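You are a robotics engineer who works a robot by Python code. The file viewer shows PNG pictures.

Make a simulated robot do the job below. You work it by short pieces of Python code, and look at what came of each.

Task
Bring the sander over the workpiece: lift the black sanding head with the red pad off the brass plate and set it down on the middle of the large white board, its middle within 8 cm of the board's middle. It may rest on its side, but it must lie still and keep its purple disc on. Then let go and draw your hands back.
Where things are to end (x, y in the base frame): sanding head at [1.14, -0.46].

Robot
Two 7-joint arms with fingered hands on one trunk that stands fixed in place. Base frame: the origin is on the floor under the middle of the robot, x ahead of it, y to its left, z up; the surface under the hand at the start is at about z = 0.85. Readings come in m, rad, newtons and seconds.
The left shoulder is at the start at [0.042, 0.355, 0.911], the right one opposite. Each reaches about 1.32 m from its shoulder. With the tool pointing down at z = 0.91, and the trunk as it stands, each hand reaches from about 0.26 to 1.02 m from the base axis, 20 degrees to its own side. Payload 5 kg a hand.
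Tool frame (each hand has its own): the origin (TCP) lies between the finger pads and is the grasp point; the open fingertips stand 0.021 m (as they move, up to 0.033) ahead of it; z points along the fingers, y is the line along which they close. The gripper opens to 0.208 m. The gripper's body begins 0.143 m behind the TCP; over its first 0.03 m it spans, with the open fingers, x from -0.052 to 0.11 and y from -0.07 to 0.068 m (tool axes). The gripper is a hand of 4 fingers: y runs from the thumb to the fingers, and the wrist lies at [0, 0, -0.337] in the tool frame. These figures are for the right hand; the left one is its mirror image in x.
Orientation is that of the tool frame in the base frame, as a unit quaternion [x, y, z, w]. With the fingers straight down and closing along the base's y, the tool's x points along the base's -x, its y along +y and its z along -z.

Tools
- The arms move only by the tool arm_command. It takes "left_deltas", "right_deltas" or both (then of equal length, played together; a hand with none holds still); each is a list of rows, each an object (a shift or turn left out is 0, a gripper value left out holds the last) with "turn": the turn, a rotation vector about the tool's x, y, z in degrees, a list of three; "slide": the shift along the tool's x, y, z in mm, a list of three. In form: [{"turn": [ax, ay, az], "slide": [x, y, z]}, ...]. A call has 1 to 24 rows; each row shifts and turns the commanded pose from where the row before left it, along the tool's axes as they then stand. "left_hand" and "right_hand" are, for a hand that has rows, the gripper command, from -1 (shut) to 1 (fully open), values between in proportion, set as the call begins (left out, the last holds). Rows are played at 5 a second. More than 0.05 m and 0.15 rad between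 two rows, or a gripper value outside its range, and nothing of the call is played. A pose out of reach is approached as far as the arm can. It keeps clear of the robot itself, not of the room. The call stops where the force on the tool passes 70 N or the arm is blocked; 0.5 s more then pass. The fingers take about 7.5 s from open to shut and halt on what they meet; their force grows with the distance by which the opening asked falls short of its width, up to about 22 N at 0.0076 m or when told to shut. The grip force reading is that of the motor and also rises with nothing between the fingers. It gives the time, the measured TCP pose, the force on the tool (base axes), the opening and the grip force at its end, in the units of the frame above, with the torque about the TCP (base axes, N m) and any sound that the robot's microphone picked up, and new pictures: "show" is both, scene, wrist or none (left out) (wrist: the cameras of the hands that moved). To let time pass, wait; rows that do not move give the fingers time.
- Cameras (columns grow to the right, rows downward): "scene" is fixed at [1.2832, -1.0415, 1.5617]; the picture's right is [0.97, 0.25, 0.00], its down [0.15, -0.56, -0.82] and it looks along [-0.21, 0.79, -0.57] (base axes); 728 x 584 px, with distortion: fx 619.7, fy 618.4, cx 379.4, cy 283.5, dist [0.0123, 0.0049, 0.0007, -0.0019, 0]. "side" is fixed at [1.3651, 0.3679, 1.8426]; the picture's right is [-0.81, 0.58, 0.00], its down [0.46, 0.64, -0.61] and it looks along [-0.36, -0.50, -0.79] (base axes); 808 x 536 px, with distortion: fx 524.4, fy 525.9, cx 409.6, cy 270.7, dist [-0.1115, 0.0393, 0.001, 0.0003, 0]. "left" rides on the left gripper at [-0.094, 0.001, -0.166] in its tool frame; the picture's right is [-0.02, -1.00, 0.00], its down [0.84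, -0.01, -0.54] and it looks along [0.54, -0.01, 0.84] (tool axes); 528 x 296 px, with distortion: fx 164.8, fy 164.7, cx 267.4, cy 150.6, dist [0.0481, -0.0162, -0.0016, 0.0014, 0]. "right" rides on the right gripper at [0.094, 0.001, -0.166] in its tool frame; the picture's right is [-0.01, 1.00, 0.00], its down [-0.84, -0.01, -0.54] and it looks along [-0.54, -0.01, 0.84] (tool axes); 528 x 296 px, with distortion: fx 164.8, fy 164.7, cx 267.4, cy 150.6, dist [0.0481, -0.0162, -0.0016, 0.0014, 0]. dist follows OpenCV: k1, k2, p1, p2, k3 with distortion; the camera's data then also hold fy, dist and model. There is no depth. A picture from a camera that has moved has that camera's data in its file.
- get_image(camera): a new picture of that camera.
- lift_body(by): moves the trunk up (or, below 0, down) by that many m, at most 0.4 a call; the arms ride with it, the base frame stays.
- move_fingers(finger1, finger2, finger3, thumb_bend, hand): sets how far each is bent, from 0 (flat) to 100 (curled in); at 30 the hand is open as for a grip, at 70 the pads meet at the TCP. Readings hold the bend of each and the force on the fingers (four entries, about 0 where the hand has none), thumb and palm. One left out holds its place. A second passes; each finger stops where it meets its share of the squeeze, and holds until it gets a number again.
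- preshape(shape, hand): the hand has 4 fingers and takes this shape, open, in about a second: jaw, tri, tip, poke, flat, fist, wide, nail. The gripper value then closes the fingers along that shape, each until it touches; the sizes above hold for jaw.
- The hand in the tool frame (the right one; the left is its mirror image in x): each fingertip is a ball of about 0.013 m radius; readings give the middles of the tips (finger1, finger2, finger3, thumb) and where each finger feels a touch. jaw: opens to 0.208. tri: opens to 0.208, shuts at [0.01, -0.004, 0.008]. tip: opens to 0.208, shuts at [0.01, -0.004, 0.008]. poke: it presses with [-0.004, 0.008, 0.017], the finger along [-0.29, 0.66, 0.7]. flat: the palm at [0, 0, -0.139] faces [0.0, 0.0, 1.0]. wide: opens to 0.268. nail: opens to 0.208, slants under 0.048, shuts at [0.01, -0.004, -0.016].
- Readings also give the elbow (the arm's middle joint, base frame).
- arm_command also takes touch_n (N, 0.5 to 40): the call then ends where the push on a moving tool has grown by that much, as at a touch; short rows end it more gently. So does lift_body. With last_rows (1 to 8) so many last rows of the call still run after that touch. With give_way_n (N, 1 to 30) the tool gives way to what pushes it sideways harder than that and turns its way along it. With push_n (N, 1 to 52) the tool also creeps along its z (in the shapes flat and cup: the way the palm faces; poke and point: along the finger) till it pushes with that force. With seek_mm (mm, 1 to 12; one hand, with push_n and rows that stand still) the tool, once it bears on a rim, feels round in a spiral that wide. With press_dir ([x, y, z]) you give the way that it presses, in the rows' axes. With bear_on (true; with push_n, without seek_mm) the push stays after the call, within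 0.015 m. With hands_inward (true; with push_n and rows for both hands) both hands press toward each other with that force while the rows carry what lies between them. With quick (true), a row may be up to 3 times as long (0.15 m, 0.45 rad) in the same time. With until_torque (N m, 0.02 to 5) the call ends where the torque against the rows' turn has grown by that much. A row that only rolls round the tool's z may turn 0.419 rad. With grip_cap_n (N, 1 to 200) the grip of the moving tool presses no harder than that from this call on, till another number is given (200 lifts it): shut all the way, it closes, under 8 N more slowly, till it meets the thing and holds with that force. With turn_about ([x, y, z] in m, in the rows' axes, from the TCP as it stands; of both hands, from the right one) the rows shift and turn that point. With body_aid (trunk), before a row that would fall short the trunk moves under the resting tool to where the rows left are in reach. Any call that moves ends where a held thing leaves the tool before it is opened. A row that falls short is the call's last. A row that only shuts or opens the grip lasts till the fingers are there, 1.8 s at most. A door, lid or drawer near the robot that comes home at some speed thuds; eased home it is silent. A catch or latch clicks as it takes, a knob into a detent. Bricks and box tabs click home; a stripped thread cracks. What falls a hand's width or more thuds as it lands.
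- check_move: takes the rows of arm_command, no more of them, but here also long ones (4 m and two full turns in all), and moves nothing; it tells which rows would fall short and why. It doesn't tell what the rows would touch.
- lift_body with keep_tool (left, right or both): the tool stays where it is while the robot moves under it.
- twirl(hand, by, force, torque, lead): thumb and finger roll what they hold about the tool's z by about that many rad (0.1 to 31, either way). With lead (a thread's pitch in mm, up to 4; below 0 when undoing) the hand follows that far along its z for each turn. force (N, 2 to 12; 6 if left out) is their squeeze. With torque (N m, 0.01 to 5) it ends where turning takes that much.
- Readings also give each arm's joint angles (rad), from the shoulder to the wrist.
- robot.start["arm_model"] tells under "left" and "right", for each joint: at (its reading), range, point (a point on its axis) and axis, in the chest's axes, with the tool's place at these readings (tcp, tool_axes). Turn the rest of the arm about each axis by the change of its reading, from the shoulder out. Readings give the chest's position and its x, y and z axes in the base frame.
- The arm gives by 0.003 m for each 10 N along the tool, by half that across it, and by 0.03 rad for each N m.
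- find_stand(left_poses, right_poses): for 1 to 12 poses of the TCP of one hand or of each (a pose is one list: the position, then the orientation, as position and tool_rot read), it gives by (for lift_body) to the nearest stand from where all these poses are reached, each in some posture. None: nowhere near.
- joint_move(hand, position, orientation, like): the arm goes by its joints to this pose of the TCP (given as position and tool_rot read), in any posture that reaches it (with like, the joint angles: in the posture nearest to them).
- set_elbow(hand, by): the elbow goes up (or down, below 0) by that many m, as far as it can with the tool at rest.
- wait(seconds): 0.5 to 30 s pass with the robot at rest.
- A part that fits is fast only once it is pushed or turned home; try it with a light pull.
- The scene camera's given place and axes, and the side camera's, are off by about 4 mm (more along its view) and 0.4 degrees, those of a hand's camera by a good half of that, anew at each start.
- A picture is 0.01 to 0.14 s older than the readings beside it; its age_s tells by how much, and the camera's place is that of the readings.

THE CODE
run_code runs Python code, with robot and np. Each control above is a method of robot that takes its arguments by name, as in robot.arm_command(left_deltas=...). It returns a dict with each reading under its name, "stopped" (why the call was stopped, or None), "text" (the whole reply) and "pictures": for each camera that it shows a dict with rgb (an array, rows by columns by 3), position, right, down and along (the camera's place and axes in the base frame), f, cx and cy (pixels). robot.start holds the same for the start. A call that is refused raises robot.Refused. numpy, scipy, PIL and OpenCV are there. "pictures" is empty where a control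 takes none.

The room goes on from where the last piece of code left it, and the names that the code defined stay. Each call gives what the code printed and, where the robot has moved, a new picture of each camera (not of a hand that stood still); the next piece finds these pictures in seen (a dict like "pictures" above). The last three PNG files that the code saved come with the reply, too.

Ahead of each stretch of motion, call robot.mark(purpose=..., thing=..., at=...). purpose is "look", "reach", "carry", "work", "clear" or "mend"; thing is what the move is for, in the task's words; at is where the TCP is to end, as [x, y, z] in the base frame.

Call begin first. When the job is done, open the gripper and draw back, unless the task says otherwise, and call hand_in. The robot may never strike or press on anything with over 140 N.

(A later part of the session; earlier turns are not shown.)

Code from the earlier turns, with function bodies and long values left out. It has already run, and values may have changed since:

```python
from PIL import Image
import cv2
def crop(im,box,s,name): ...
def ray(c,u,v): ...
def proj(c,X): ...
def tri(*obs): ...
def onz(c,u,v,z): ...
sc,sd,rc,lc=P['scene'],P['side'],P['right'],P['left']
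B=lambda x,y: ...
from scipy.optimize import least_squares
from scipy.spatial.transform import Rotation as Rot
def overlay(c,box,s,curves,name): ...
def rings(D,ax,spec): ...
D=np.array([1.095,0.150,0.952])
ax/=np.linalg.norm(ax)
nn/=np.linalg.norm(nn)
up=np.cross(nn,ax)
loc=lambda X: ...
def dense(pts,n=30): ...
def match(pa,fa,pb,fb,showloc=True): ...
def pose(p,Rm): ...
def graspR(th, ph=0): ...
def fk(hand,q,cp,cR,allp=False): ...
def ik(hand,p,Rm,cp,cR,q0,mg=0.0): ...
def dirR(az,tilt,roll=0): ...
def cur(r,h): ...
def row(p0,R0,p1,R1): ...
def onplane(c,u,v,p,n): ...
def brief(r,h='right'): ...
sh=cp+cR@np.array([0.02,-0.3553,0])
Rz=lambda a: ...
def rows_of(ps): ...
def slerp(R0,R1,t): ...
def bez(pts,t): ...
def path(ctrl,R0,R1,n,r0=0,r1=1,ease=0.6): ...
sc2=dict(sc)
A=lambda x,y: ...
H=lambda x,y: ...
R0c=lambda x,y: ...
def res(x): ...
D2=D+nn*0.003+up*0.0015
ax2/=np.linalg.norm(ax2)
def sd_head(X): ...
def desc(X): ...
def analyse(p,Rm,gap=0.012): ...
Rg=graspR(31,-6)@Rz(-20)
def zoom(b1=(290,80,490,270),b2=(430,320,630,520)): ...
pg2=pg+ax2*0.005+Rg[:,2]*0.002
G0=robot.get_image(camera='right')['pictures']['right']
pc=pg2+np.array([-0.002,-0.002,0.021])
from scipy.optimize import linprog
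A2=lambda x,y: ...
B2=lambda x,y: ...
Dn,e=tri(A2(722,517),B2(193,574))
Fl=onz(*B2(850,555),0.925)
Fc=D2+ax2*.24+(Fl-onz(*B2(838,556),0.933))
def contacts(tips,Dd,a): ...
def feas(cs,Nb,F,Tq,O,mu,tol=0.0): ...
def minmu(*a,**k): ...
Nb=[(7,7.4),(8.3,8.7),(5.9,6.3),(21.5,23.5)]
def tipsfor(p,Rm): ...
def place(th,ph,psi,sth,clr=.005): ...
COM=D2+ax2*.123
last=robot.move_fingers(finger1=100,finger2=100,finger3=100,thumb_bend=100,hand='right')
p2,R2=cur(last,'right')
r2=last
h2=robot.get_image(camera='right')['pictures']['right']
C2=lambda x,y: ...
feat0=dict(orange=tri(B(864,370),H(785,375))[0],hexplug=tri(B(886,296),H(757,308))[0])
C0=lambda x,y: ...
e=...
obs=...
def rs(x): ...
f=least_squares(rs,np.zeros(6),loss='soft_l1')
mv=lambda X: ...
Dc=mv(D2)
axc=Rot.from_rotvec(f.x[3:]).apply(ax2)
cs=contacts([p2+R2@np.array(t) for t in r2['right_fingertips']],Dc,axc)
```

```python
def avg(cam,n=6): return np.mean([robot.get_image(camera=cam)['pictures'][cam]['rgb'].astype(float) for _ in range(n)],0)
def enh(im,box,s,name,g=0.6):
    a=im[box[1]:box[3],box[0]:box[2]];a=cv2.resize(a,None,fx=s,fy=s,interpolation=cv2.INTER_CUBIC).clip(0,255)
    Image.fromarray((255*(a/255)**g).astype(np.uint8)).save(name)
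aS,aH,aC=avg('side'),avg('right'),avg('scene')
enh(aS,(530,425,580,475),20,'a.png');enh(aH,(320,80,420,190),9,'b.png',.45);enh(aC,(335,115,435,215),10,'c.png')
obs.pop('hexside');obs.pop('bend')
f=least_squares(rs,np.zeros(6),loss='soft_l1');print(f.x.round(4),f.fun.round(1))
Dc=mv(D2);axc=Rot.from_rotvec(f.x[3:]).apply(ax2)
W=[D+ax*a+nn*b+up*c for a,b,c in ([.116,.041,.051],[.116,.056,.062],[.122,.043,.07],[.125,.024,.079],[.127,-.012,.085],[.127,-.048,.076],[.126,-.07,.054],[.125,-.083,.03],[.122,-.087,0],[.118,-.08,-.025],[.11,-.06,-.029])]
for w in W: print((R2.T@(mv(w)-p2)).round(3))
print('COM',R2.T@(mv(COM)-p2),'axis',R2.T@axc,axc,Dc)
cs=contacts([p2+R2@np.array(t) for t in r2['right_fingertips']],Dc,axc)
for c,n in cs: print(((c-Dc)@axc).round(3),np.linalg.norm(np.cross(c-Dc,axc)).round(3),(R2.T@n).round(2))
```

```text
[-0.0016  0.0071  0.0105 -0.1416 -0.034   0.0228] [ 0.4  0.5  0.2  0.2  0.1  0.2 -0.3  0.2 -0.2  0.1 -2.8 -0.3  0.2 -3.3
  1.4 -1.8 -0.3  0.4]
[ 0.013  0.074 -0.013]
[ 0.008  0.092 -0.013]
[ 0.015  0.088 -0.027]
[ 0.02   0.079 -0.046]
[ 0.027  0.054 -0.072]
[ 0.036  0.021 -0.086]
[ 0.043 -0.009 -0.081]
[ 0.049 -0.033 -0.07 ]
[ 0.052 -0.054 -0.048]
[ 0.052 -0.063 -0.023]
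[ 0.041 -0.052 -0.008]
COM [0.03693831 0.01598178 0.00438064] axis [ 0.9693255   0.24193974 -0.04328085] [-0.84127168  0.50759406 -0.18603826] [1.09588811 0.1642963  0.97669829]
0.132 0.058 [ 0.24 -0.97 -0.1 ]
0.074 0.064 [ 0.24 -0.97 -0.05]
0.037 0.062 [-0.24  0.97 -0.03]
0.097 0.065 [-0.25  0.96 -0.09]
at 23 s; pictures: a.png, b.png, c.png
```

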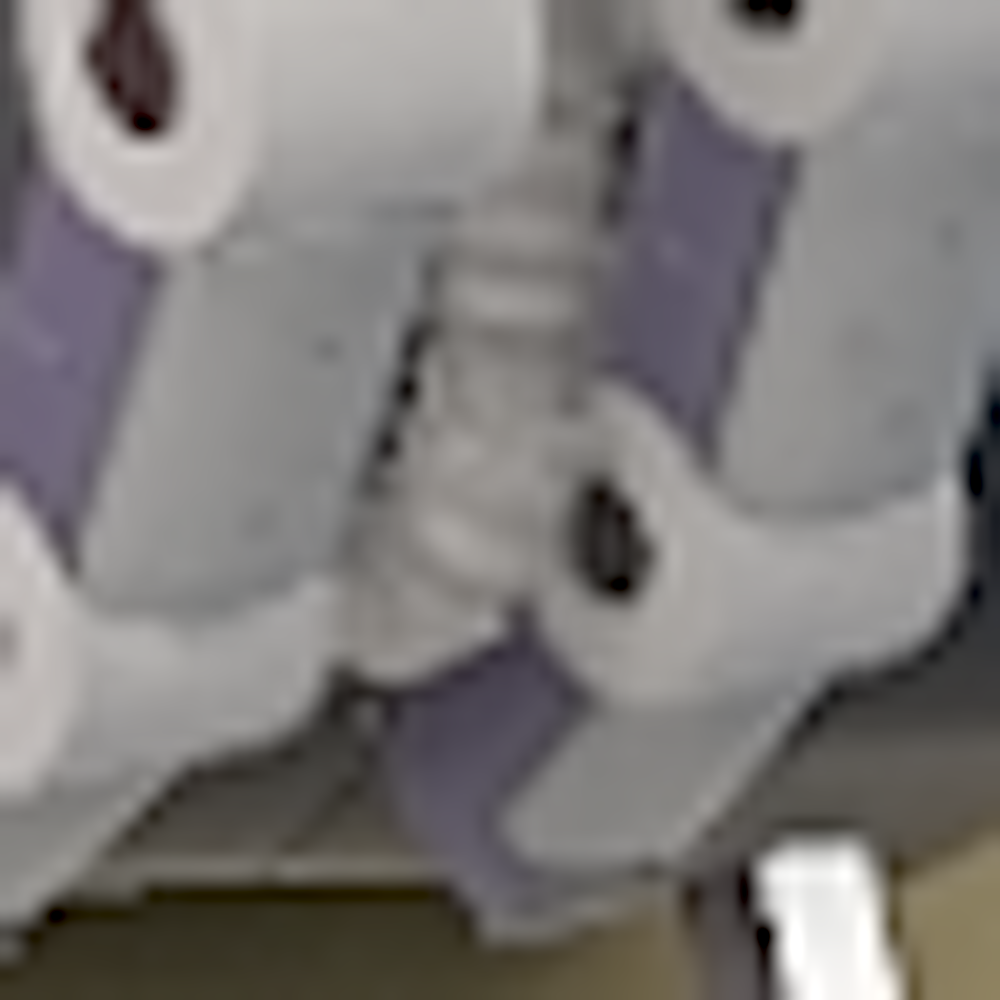

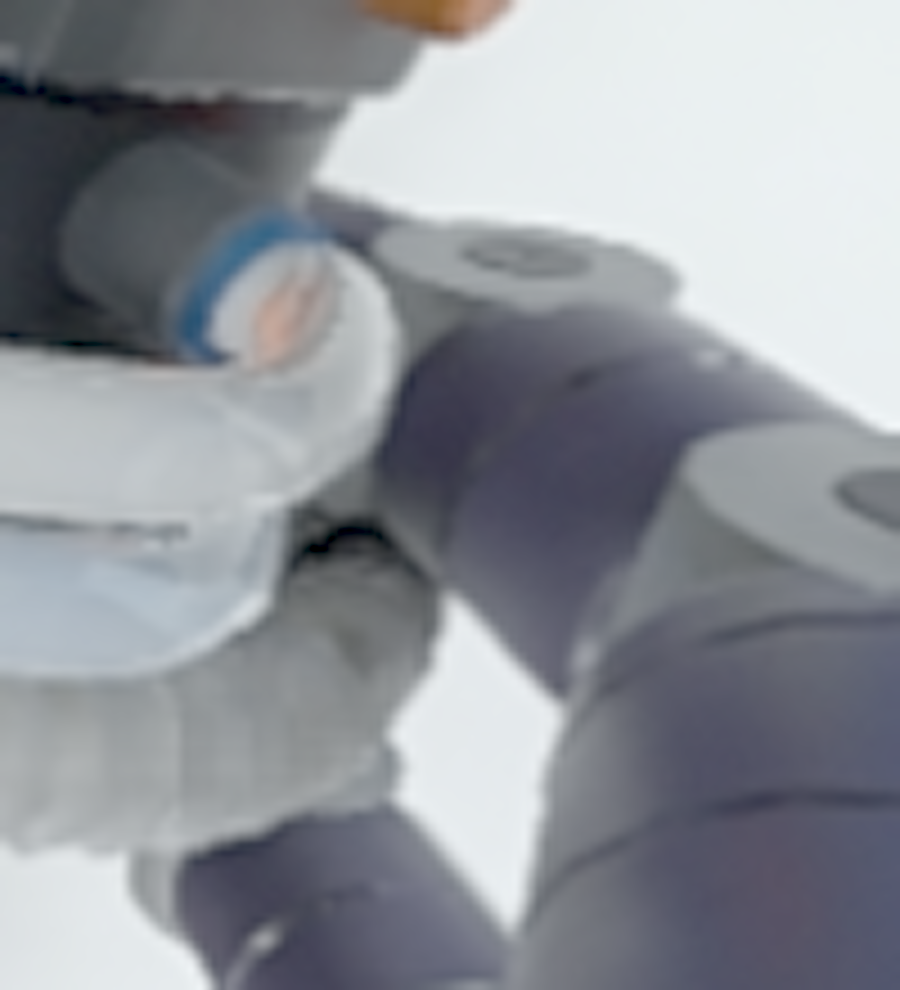

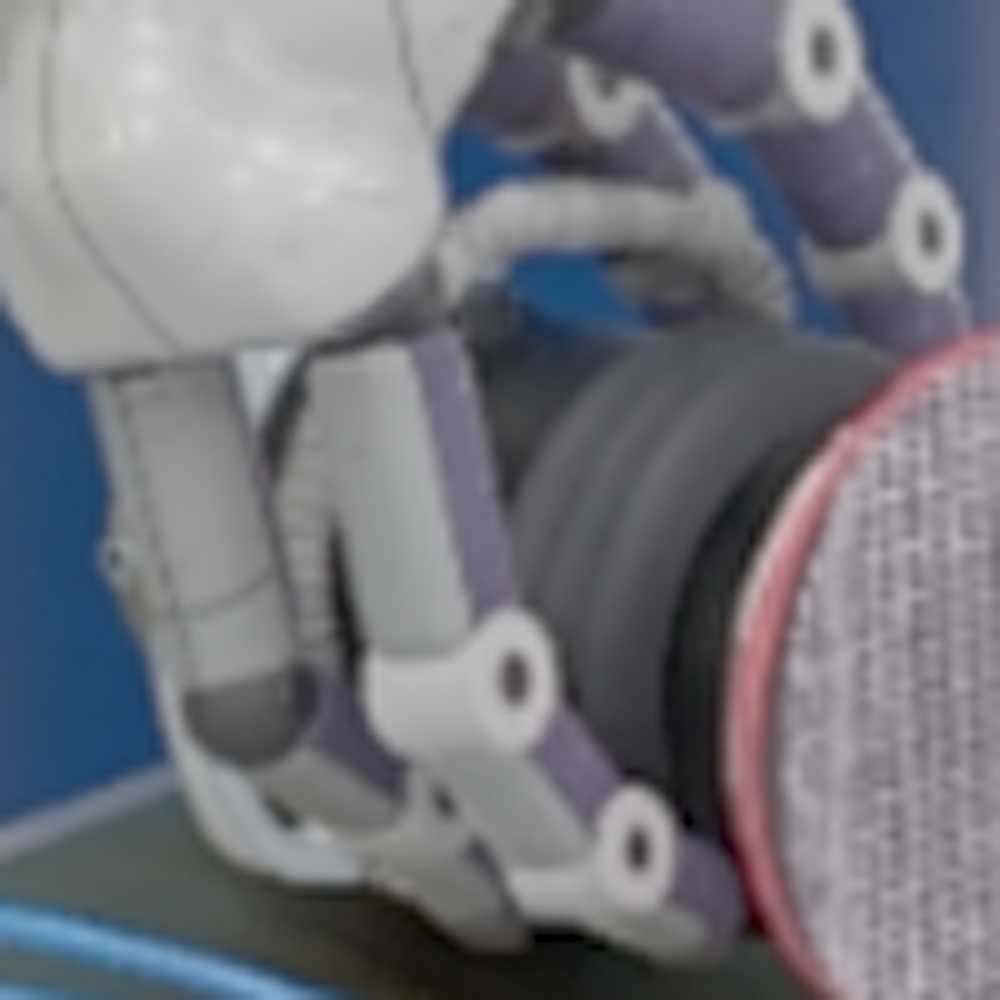

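```python
robot.mark(purpose='mend',thing='sanding head',at=pg2.round(3).tolist())
last=robot.arm_command(right_deltas=rows_of(path([pc,pc+[0,0,-0.021]],Rg,Rg,9,ease=0)),touch_n=17);brief(last);print(last.get('right_touch'))
zoom()
```

```text
stopped stopped in row 9 (right hand): the force on the tool changed by as much as was asked; the commanded pose now lies on the row's line, as far along as the tool got t 25.8
  position [1.0198, 0.1994, 0.9512]
  tool_rot [0.131, 0.95, 0.208, 0.194]
  force [1.5, 0.1, -15.2]
  wrist_torque [0.37, 0.09, -0.25]
  grip_width 0.1357
  finger_force 22.6
  bend [41.0, 45.0, 46.0, 54.0]
  finger forces [8.4, 9.1, 6.4, 0.0, 21.4, 0.0]
  fingertips [[0.0294, 0.0873, 0.0121], [-0.0288, 0.0773, 0.0103], [-0.0297, -0.0737, 0.0115], [0.0298, -0.0639, 0.0123]]
  joint angles [1.737, -0.239, -2.061, 0.56, -1.063, 0.864, 2.581]
  elbow [0.5045, -0.2026, 1.2779]
[[0.0324, 0.0775, 0.0091], [-0.0274, 0.0682, 0.0105], [-0.0318, -0.0639, 0.0136], [0.0307, -0.0559, 0.0092]]
at 26 s; pictures: scene, right, side, a.png, b.png, c.png
```

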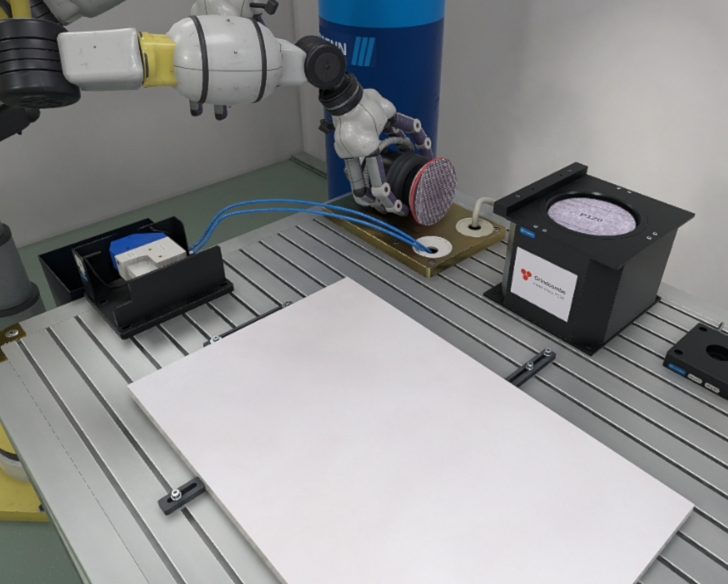

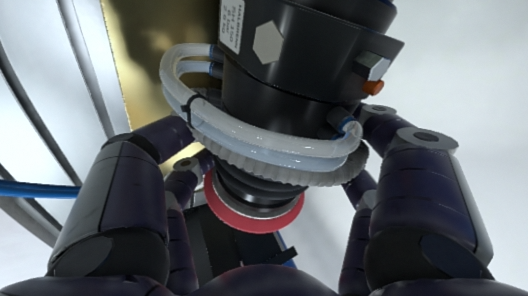

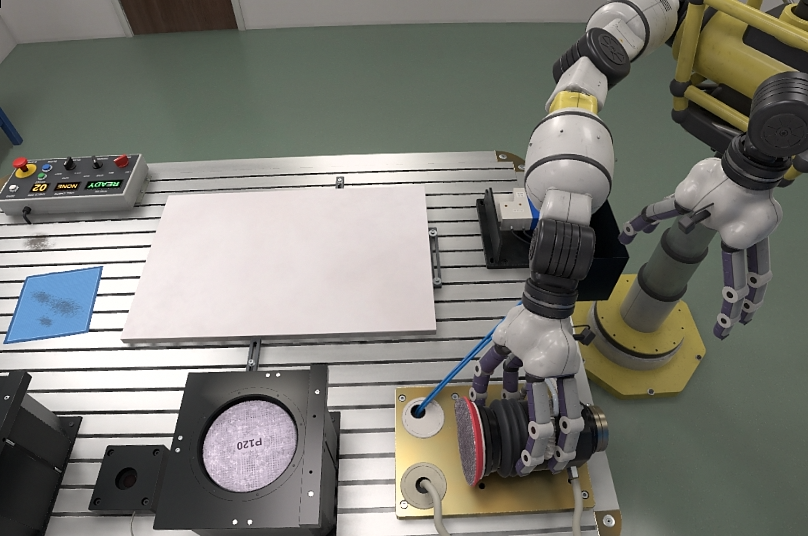

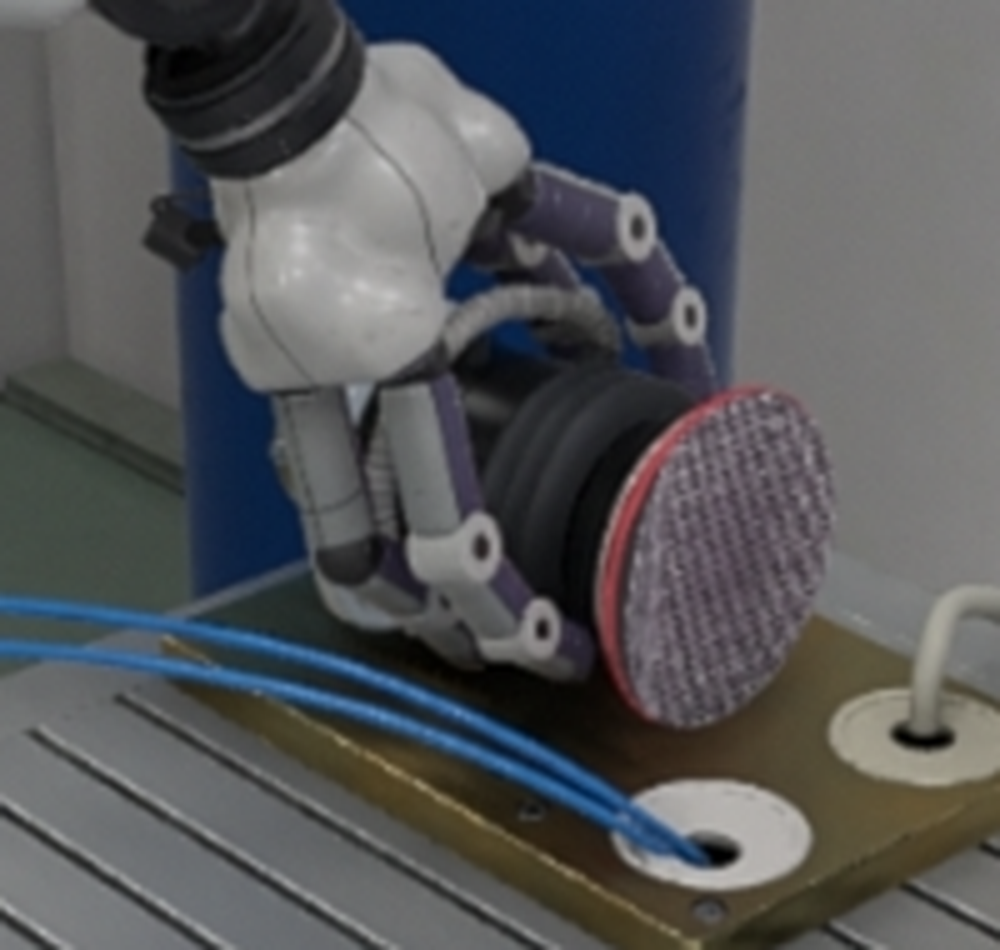

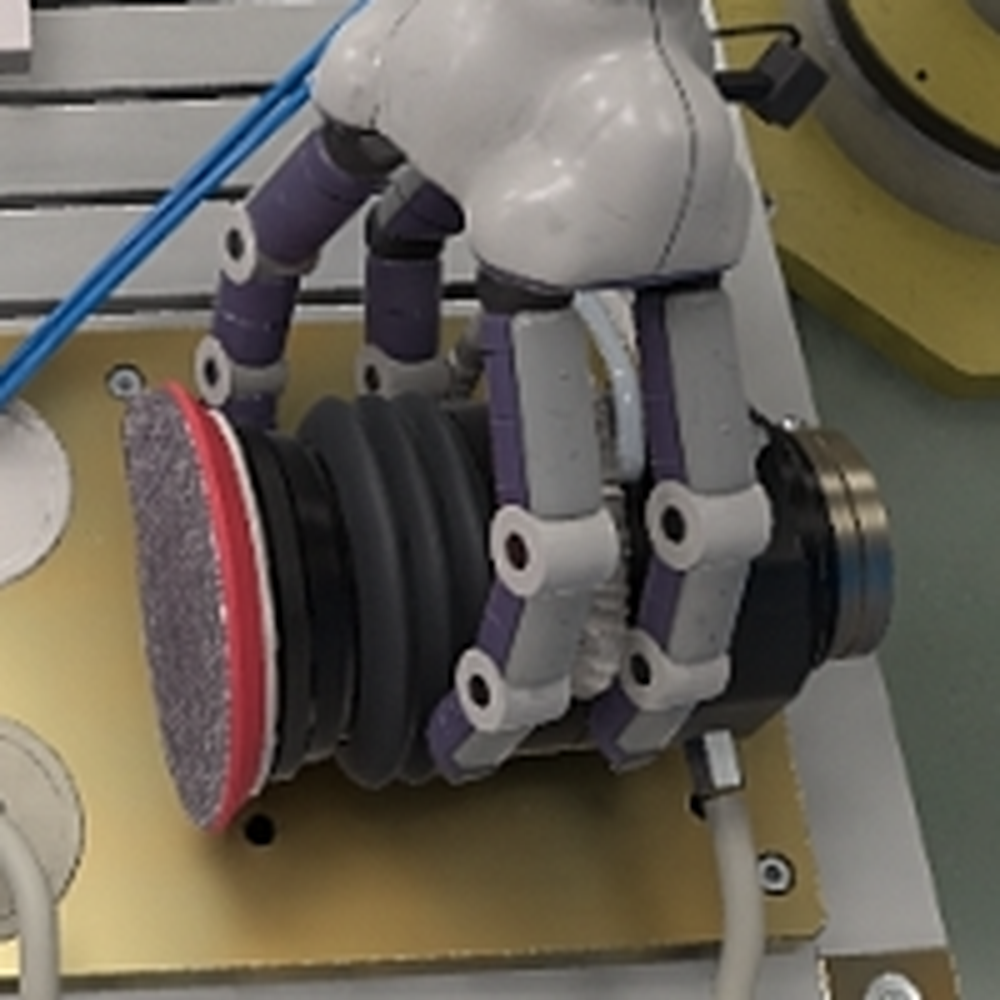

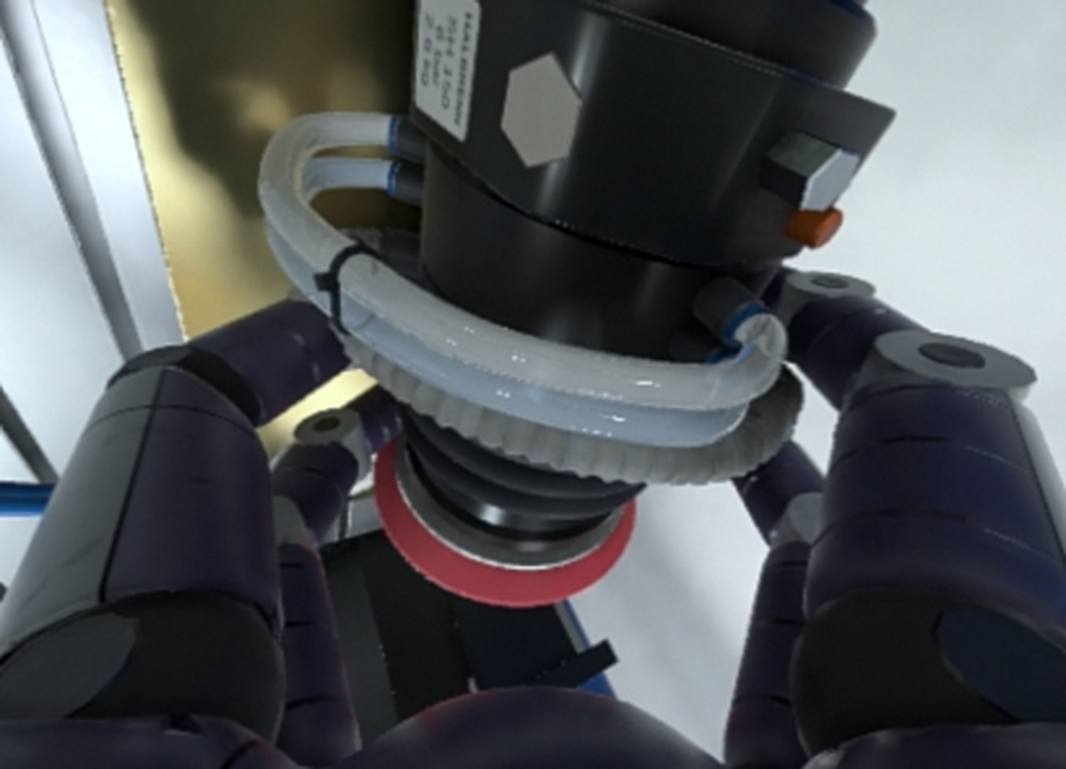

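```python
p3,R3=cur(last,'right')
last=robot.arm_command(right_deltas=rows_of(path([p3,p3+[0,0,-0.003]],R3,R3,2,ease=0)));print(last['right_position'],last['right_force'],last['right_wrist_torque'])
last=robot.move_fingers(finger1=36,finger2=38,finger3=38,thumb_bend=41,hand='right');brief(last);print(last['text'][-250:])
zoom()
```

```text
[1.02, 0.1996, 0.951] [2.3, 1.0, -9.0] [0.59, 0.11, -0.28]
stopped None t 27.8
  position [1.0208, 0.1996, 0.9483]
  tool_rot [0.124, 0.952, 0.2, 0.197]
  force [0.0, 0.5, 0.6]
  wrist_torque [0.01, 0.03, 0.02]
  grip_width 0.1747
  finger_force 0.1
  bend [36.0, 38.0, 38.0, 39.0]
  finger forces [0.0, 0.0, 0.0, 0.0, 0.0, 0.0]
  fingertips [[0.0286, 0.1008, 0.009], [-0.0281, 0.0956, 0.0095], [-0.0288, -0.0964, 0.0091], [0.0295, -0.0888, 0.0073]]
  joint angles [1.73, -0.255, -2.065, 0.536, -1.066, 0.878, 2.56]
  elbow [0.5037, -0.1958, 1.2709]
es: [1.73, -0.255, -2.065, 0.536, -1.066, 0.878, 2.56]
right_elbow: [0.5037, -0.1958, 1.2709]
trunk travel left (down, up): [-0.591, 0.03]
chest position: [0.0005, 0.0013, 1.2123]
chest axes: [[1.0, 0.0, -0.0003], [0.0, 1.0, 0.0], [0.0003, 0.0, 1.0]]
at 28 s; pictures: scene, right, side, a.png, b.png, c.png
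```

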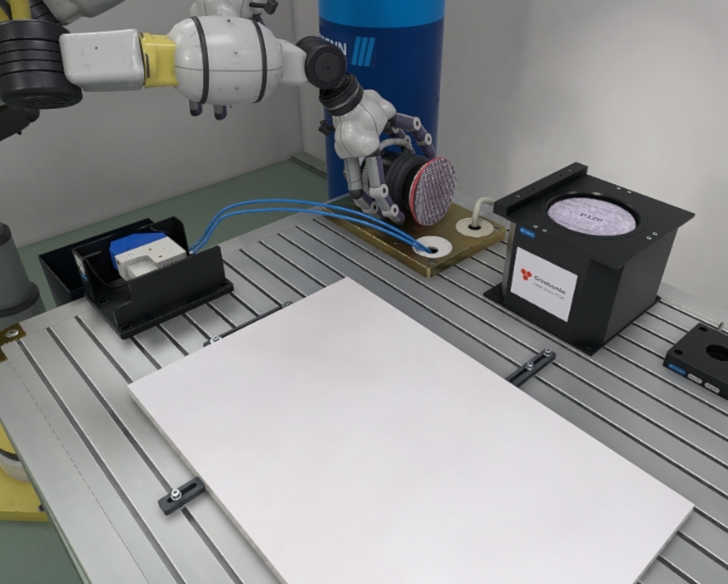

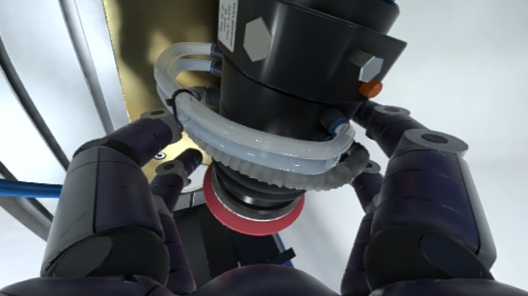

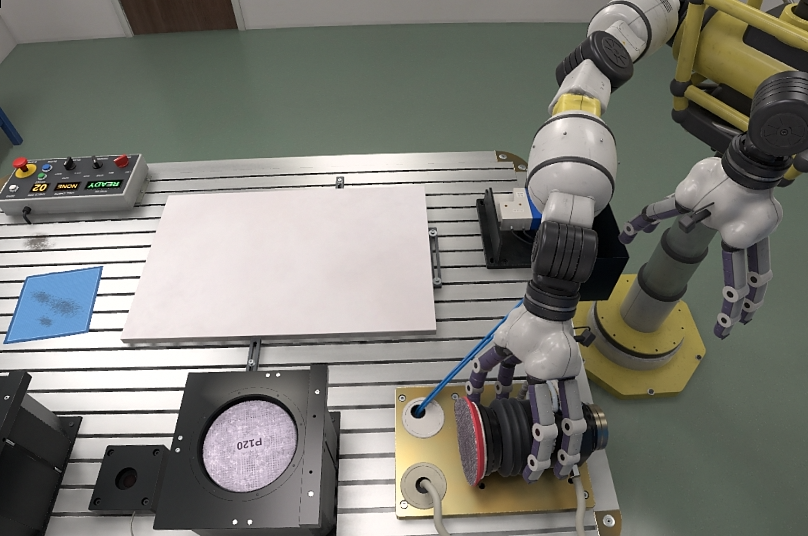

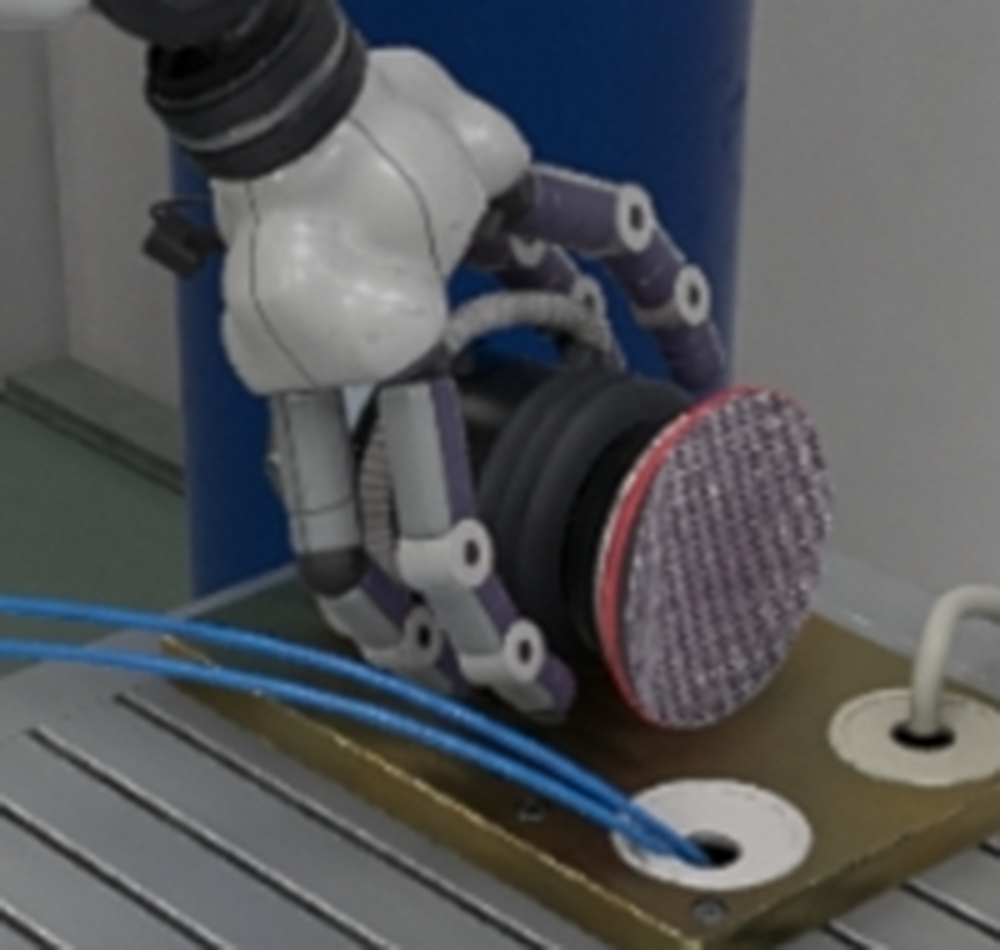

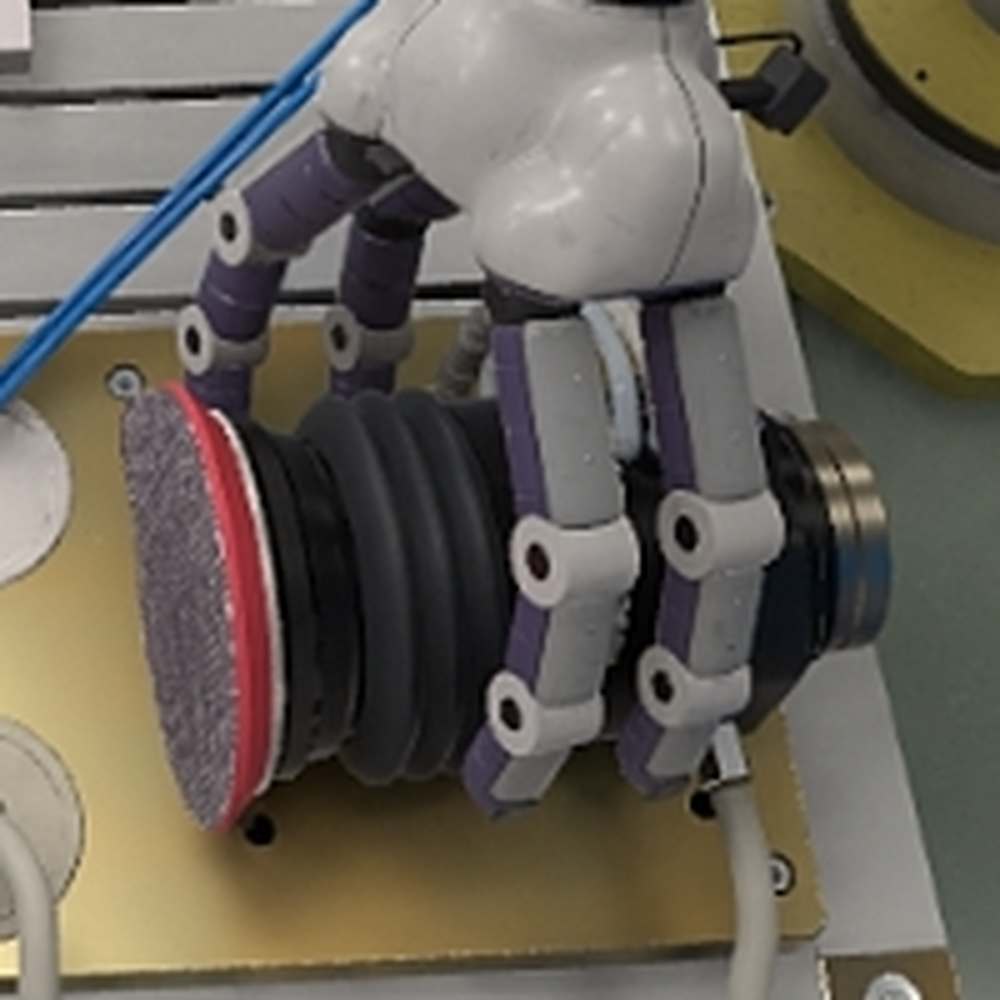

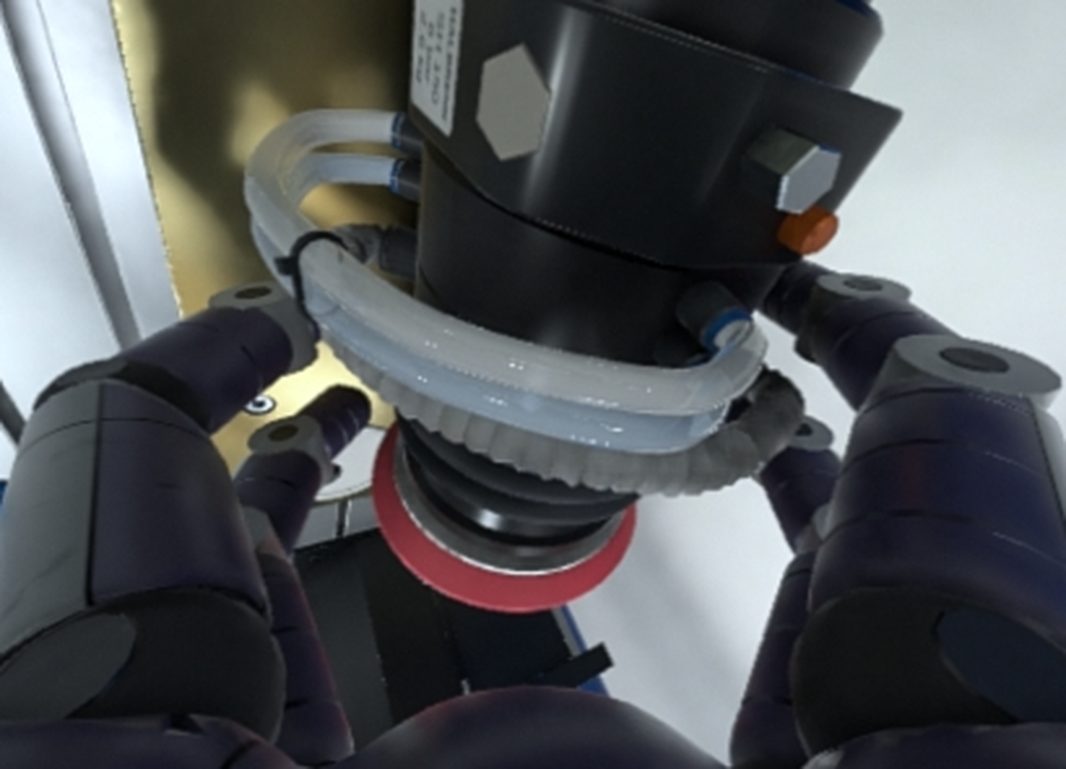

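```python
p4,R4=cur(last,'right');h2=robot.get_image(camera='right')['pictures']['right']
obs=dict(orange=C2(815,233),hexplug=C2(810,181),tie=C2(297,265),fit1=C2(398,129),fit2=C2(396,176),fit3=C2(730,332),lab=C2(448,137),disc=A2(730,558),disc2=B2(180,606))
f=least_squares(rs,np.zeros(6),loss='soft_l1');print(f.x.round(4),f.fun.round(1))
g=least_squares(lambda x:rs(np.array([x[0],x[1],0,0,0,x[2]])),np.zeros(3),loss='soft_l1');print(g.x,g.fun.round(1))
D0_,ax0_,COM0=D2.copy(),ax2.copy(),COM.copy()
Ry=Rz(np.degrees(g.x[2]))
D2=COM+[g.x[0],g.x[1],0]+Ry@(D0_-COM);ax2=Ry@ax0_;nn2=np.cross(ax2,[0,0,1]);nn2/=np.linalg.norm(nn2);up2=np.cross(nn2,ax2)
def graspR(th,ph=0):
    z=-up2*np.cos(np.radians(th))+nn2*np.sin(np.radians(th)); x=ax2.copy(); y=np.cross(z,x)
    return np.column_stack([x,y,z])@Rot.from_euler('y',ph,degrees=True).as_matrix()
print(D2,ax2,R4.T@ax2)
for t in last['right_fingertips']: print(desc(p4+R4@np.array(t)))
for cfg in ((30,-3,8,.136),(31,-3,8,.136),(30,-6,8,.136),(29,-8,8,.136),(31,-3,12,.134),(31,-3,4,.14)):
    p,Rm=place(*cfg,clr=.006);tp=tipsfor(p,Rm);cs=contacts(tp,D2,ax2)
    print(cfg,np.linalg.norm(p-Rm[:,2]*.337-sh).round(3),robot.check_move(right_deltas=[row(p4,R4,p,Rm)])['text'][:25],[minmu(cs,Nb_,[0,0,-25.5],[0,0,0],D2+ax2*.125) for Nb_ in ([(0,8),(0,8.5),(5,8),(0,23)],[(0,11),(0,11),(8,18),(0,18)])],[desc(t)[:24] for t in tp])
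```

```text
[-0.0033  0.007   0.0008  0.001   0.0035  0.07  ] [-0.2  1.   1.8  0.6  0.4 -0.4  0.1  0.8 -0.9  0.3 -0.9 -1.5 -1.  -0.8
  0.6 -0.5  0.5  0.9]
[-0.0027223   0.00712614  0.06923239] [-1.2  0.5  0.3  0.   1.1 -1.2  0.4  1.1 -0.6  0.4 -1.6 -2.3 -0.9 -0.9
  0.8 -0.3  0.3  1.2]
[1.09827016 0.16692532 0.95349634] [-0.86956201  0.48683109 -0.08280943] [ 0.95554017  0.26066598 -0.13782683]
s=0.136 r=0.083 ang=23 clr_plate=0.0847
s=0.080 r=0.092 ang=28 clr_plate=0.1005
s=0.030 r=0.093 ang=-27 clr_plate=0.0186
s=0.088 r=0.101 ang=-31 clr_plate=0.0044
(30, -3, 8, 0.136) 0.97 every row is in reach
rig [0.45, 0.41] ['s=0.156 r=0.072 ang=19 c', 's=0.098 r=0.077 ang=22 c', 's=0.077 r=0.078 ang=-37 ', 's=0.136 r=0.072 ang=-40 ']
(31, -3, 8, 0.136) 0.966 every row is in reach
rig [0.46, 0.43] ['s=0.156 r=0.071 ang=21 c', 's=0.098 r=0.078 ang=24 c', 's=0.077 r=0.078 ang=-37 ', 's=0.136 r=0.071 ang=-41 ']
(30, -6, 8, 0.136) 0.961 every row is in reach
rig [0.46, 0.42] ['s=0.156 r=0.072 ang=18 c', 's=0.098 r=0.078 ang=23 c', 's=0.077 r=0.077 ang=-35 ', 's=0.136 r=0.072 ang=-40 ']
(29, -8, 8, 0.136) 0.959 every row is in reach
rig [0.45, 0.42] ['s=0.155 r=0.071 ang=15 c', 's=0.099 r=0.078 ang=23 c', 's=0.077 r=0.077 ang=-33 ', 's=0.136 r=0.072 ang=-40 ']
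(31, -3, 12, 0.134) 0.964 every row is in reach
rig [0.48, 0.48] ['s=0.165 r=0.077 ang=21 c', 's=0.106 r=0.077 ang=23 c', 's=0.073 r=0.078 ang=-37 ', 's=0.134 r=0.072 ang=-41 ']
(31, -3, 4, 0.14) 0.966 every row is in reach
rig [0.47, 0.38] ['s=0.150 r=0.072 ang=22 c', 's=0.092 r=0.077 ang=25 c', 's=0.082 r=0.077 ang=-37 ', 's=0.140 r=0.072 ang=-40 ']
at 28 s; pictures: scene, side
```

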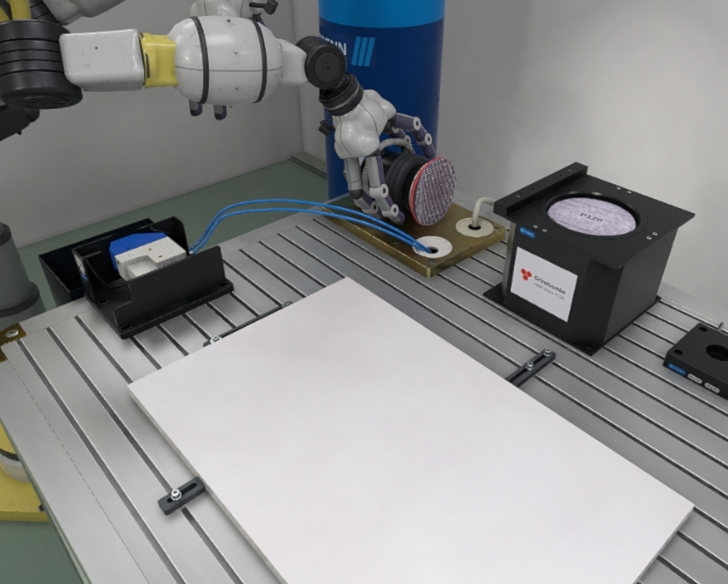

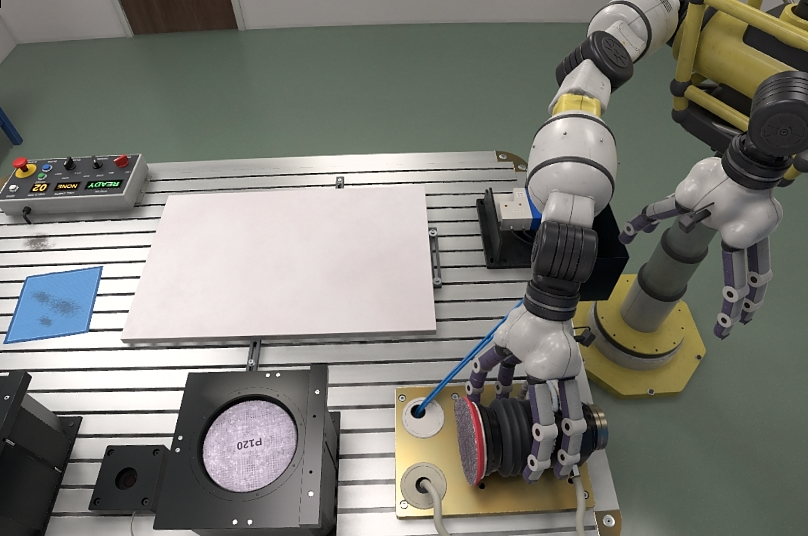

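```python
pg,Rg=place(30,-6,8,.136,clr=.006)
up_=pg-Rg[:,2]*0.028
ps=path([p4,p4-R4[:,2]*0.028,up_-ax2*0.025,up_],R4,Rg,15,0.35,1,ease=0.2)
for i,(p,Rm) in enumerate(ps):
    y=min(.117,.0888+.014*.2*i);print(i,desc(p+Rm@np.array([.029,-y,.008])))
robot.mark(purpose='mend',thing='sanding head',at=pg.round(3).tolist())
last=robot.arm_command(right_deltas=rows_of(ps),right_hand=1.0,touch_n=4,grip_cap_n=4);brief(last)
if last['stopped'] is None:
    last=robot.move_fingers(finger1=40,finger2=41,finger3=38,thumb_bend=45,hand='right');brief(last);print(last.get('right_touch'))
p5,R5=cur(last,'right')
for t in last['right_fingertips']: print(desc(p5+R5@np.array(t)))
zoom()
```

```text
0 s=0.087 r=0.101 ang=-31 clr_plate=0.0040
1 s=0.087 r=0.103 ang=-30 clr_plate=0.0053
2 s=0.087 r=0.106 ang=-28 clr_plate=0.0067
3 s=0.087 r=0.109 ang=-26 clr_plate=0.0084
4 s=0.087 r=0.111 ang=-25 clr_plate=0.0102
5 s=0.088 r=0.114 ang=-23 clr_plate=0.0120
6 s=0.090 r=0.116 ang=-22 clr_plate=0.0134
7 s=0.094 r=0.118 ang=-21 clr_plate=0.0140
8 s=0.099 r=0.119 ang=-21 clr_plate=0.0136
9 s=0.103 r=0.121 ang=-21 clr_plate=0.0125
10 s=0.108 r=0.123 ang=-21 clr_plate=0.0111
11 s=0.113 r=0.123 ang=-21 clr_plate=0.0106
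12 s=0.119 r=0.122 ang=-21 clr_plate=0.0102
13 s=0.123 r=0.122 ang=-21 clr_plate=0.0097
14 s=0.128 r=0.122 ang=-21 clr_plate=0.0093
15 s=0.132 r=0.121 ang=-21 clr_plate=0.0089
stopped stopped in row 2 (right hand): the force on the tool changed by as much as was asked; the commanded pose now lies on the row's line, as far along as the tool got t 29.0
  position [1.0163, 0.2005, 0.9543]
  tool_rot [0.123, 0.955, 0.189, 0.194]
  force [1.6, 3.8, 14.9]
  wrist_torque [-0.98, 0.48, 0.0]
  grip_width 0.2063
  finger_force 0.1
  bend [30.0, 30.0, 30.0, 31.0]
  finger forces [0.0, 0.1, 0.0, 0.0, 14.6, 0.0]
  fingertips [[0.0287, 0.1174, 0.008], [-0.0291, 0.1165, 0.0084], [-0.0292, -0.1162, 0.0083], [0.0286, -0.1126, 0.009]]
  joint angles [1.73, -0.278, -2.061, 0.49, -1.061, 0.922, 2.539]
  elbow [0.4998, -0.1825, 1.2711]
s=0.145 r=0.100 ang=27 clr_plate=0.0961
s=0.089 r=0.115 ang=31 clr_plate=0.1141
s=0.028 r=0.110 ang=-22 clr_plate=0.0192
s=0.084 r=0.122 ang=-27 clr_plate=0.0014
at 29 s; pictures: scene, right, side, a.png, b.png, c.png
```

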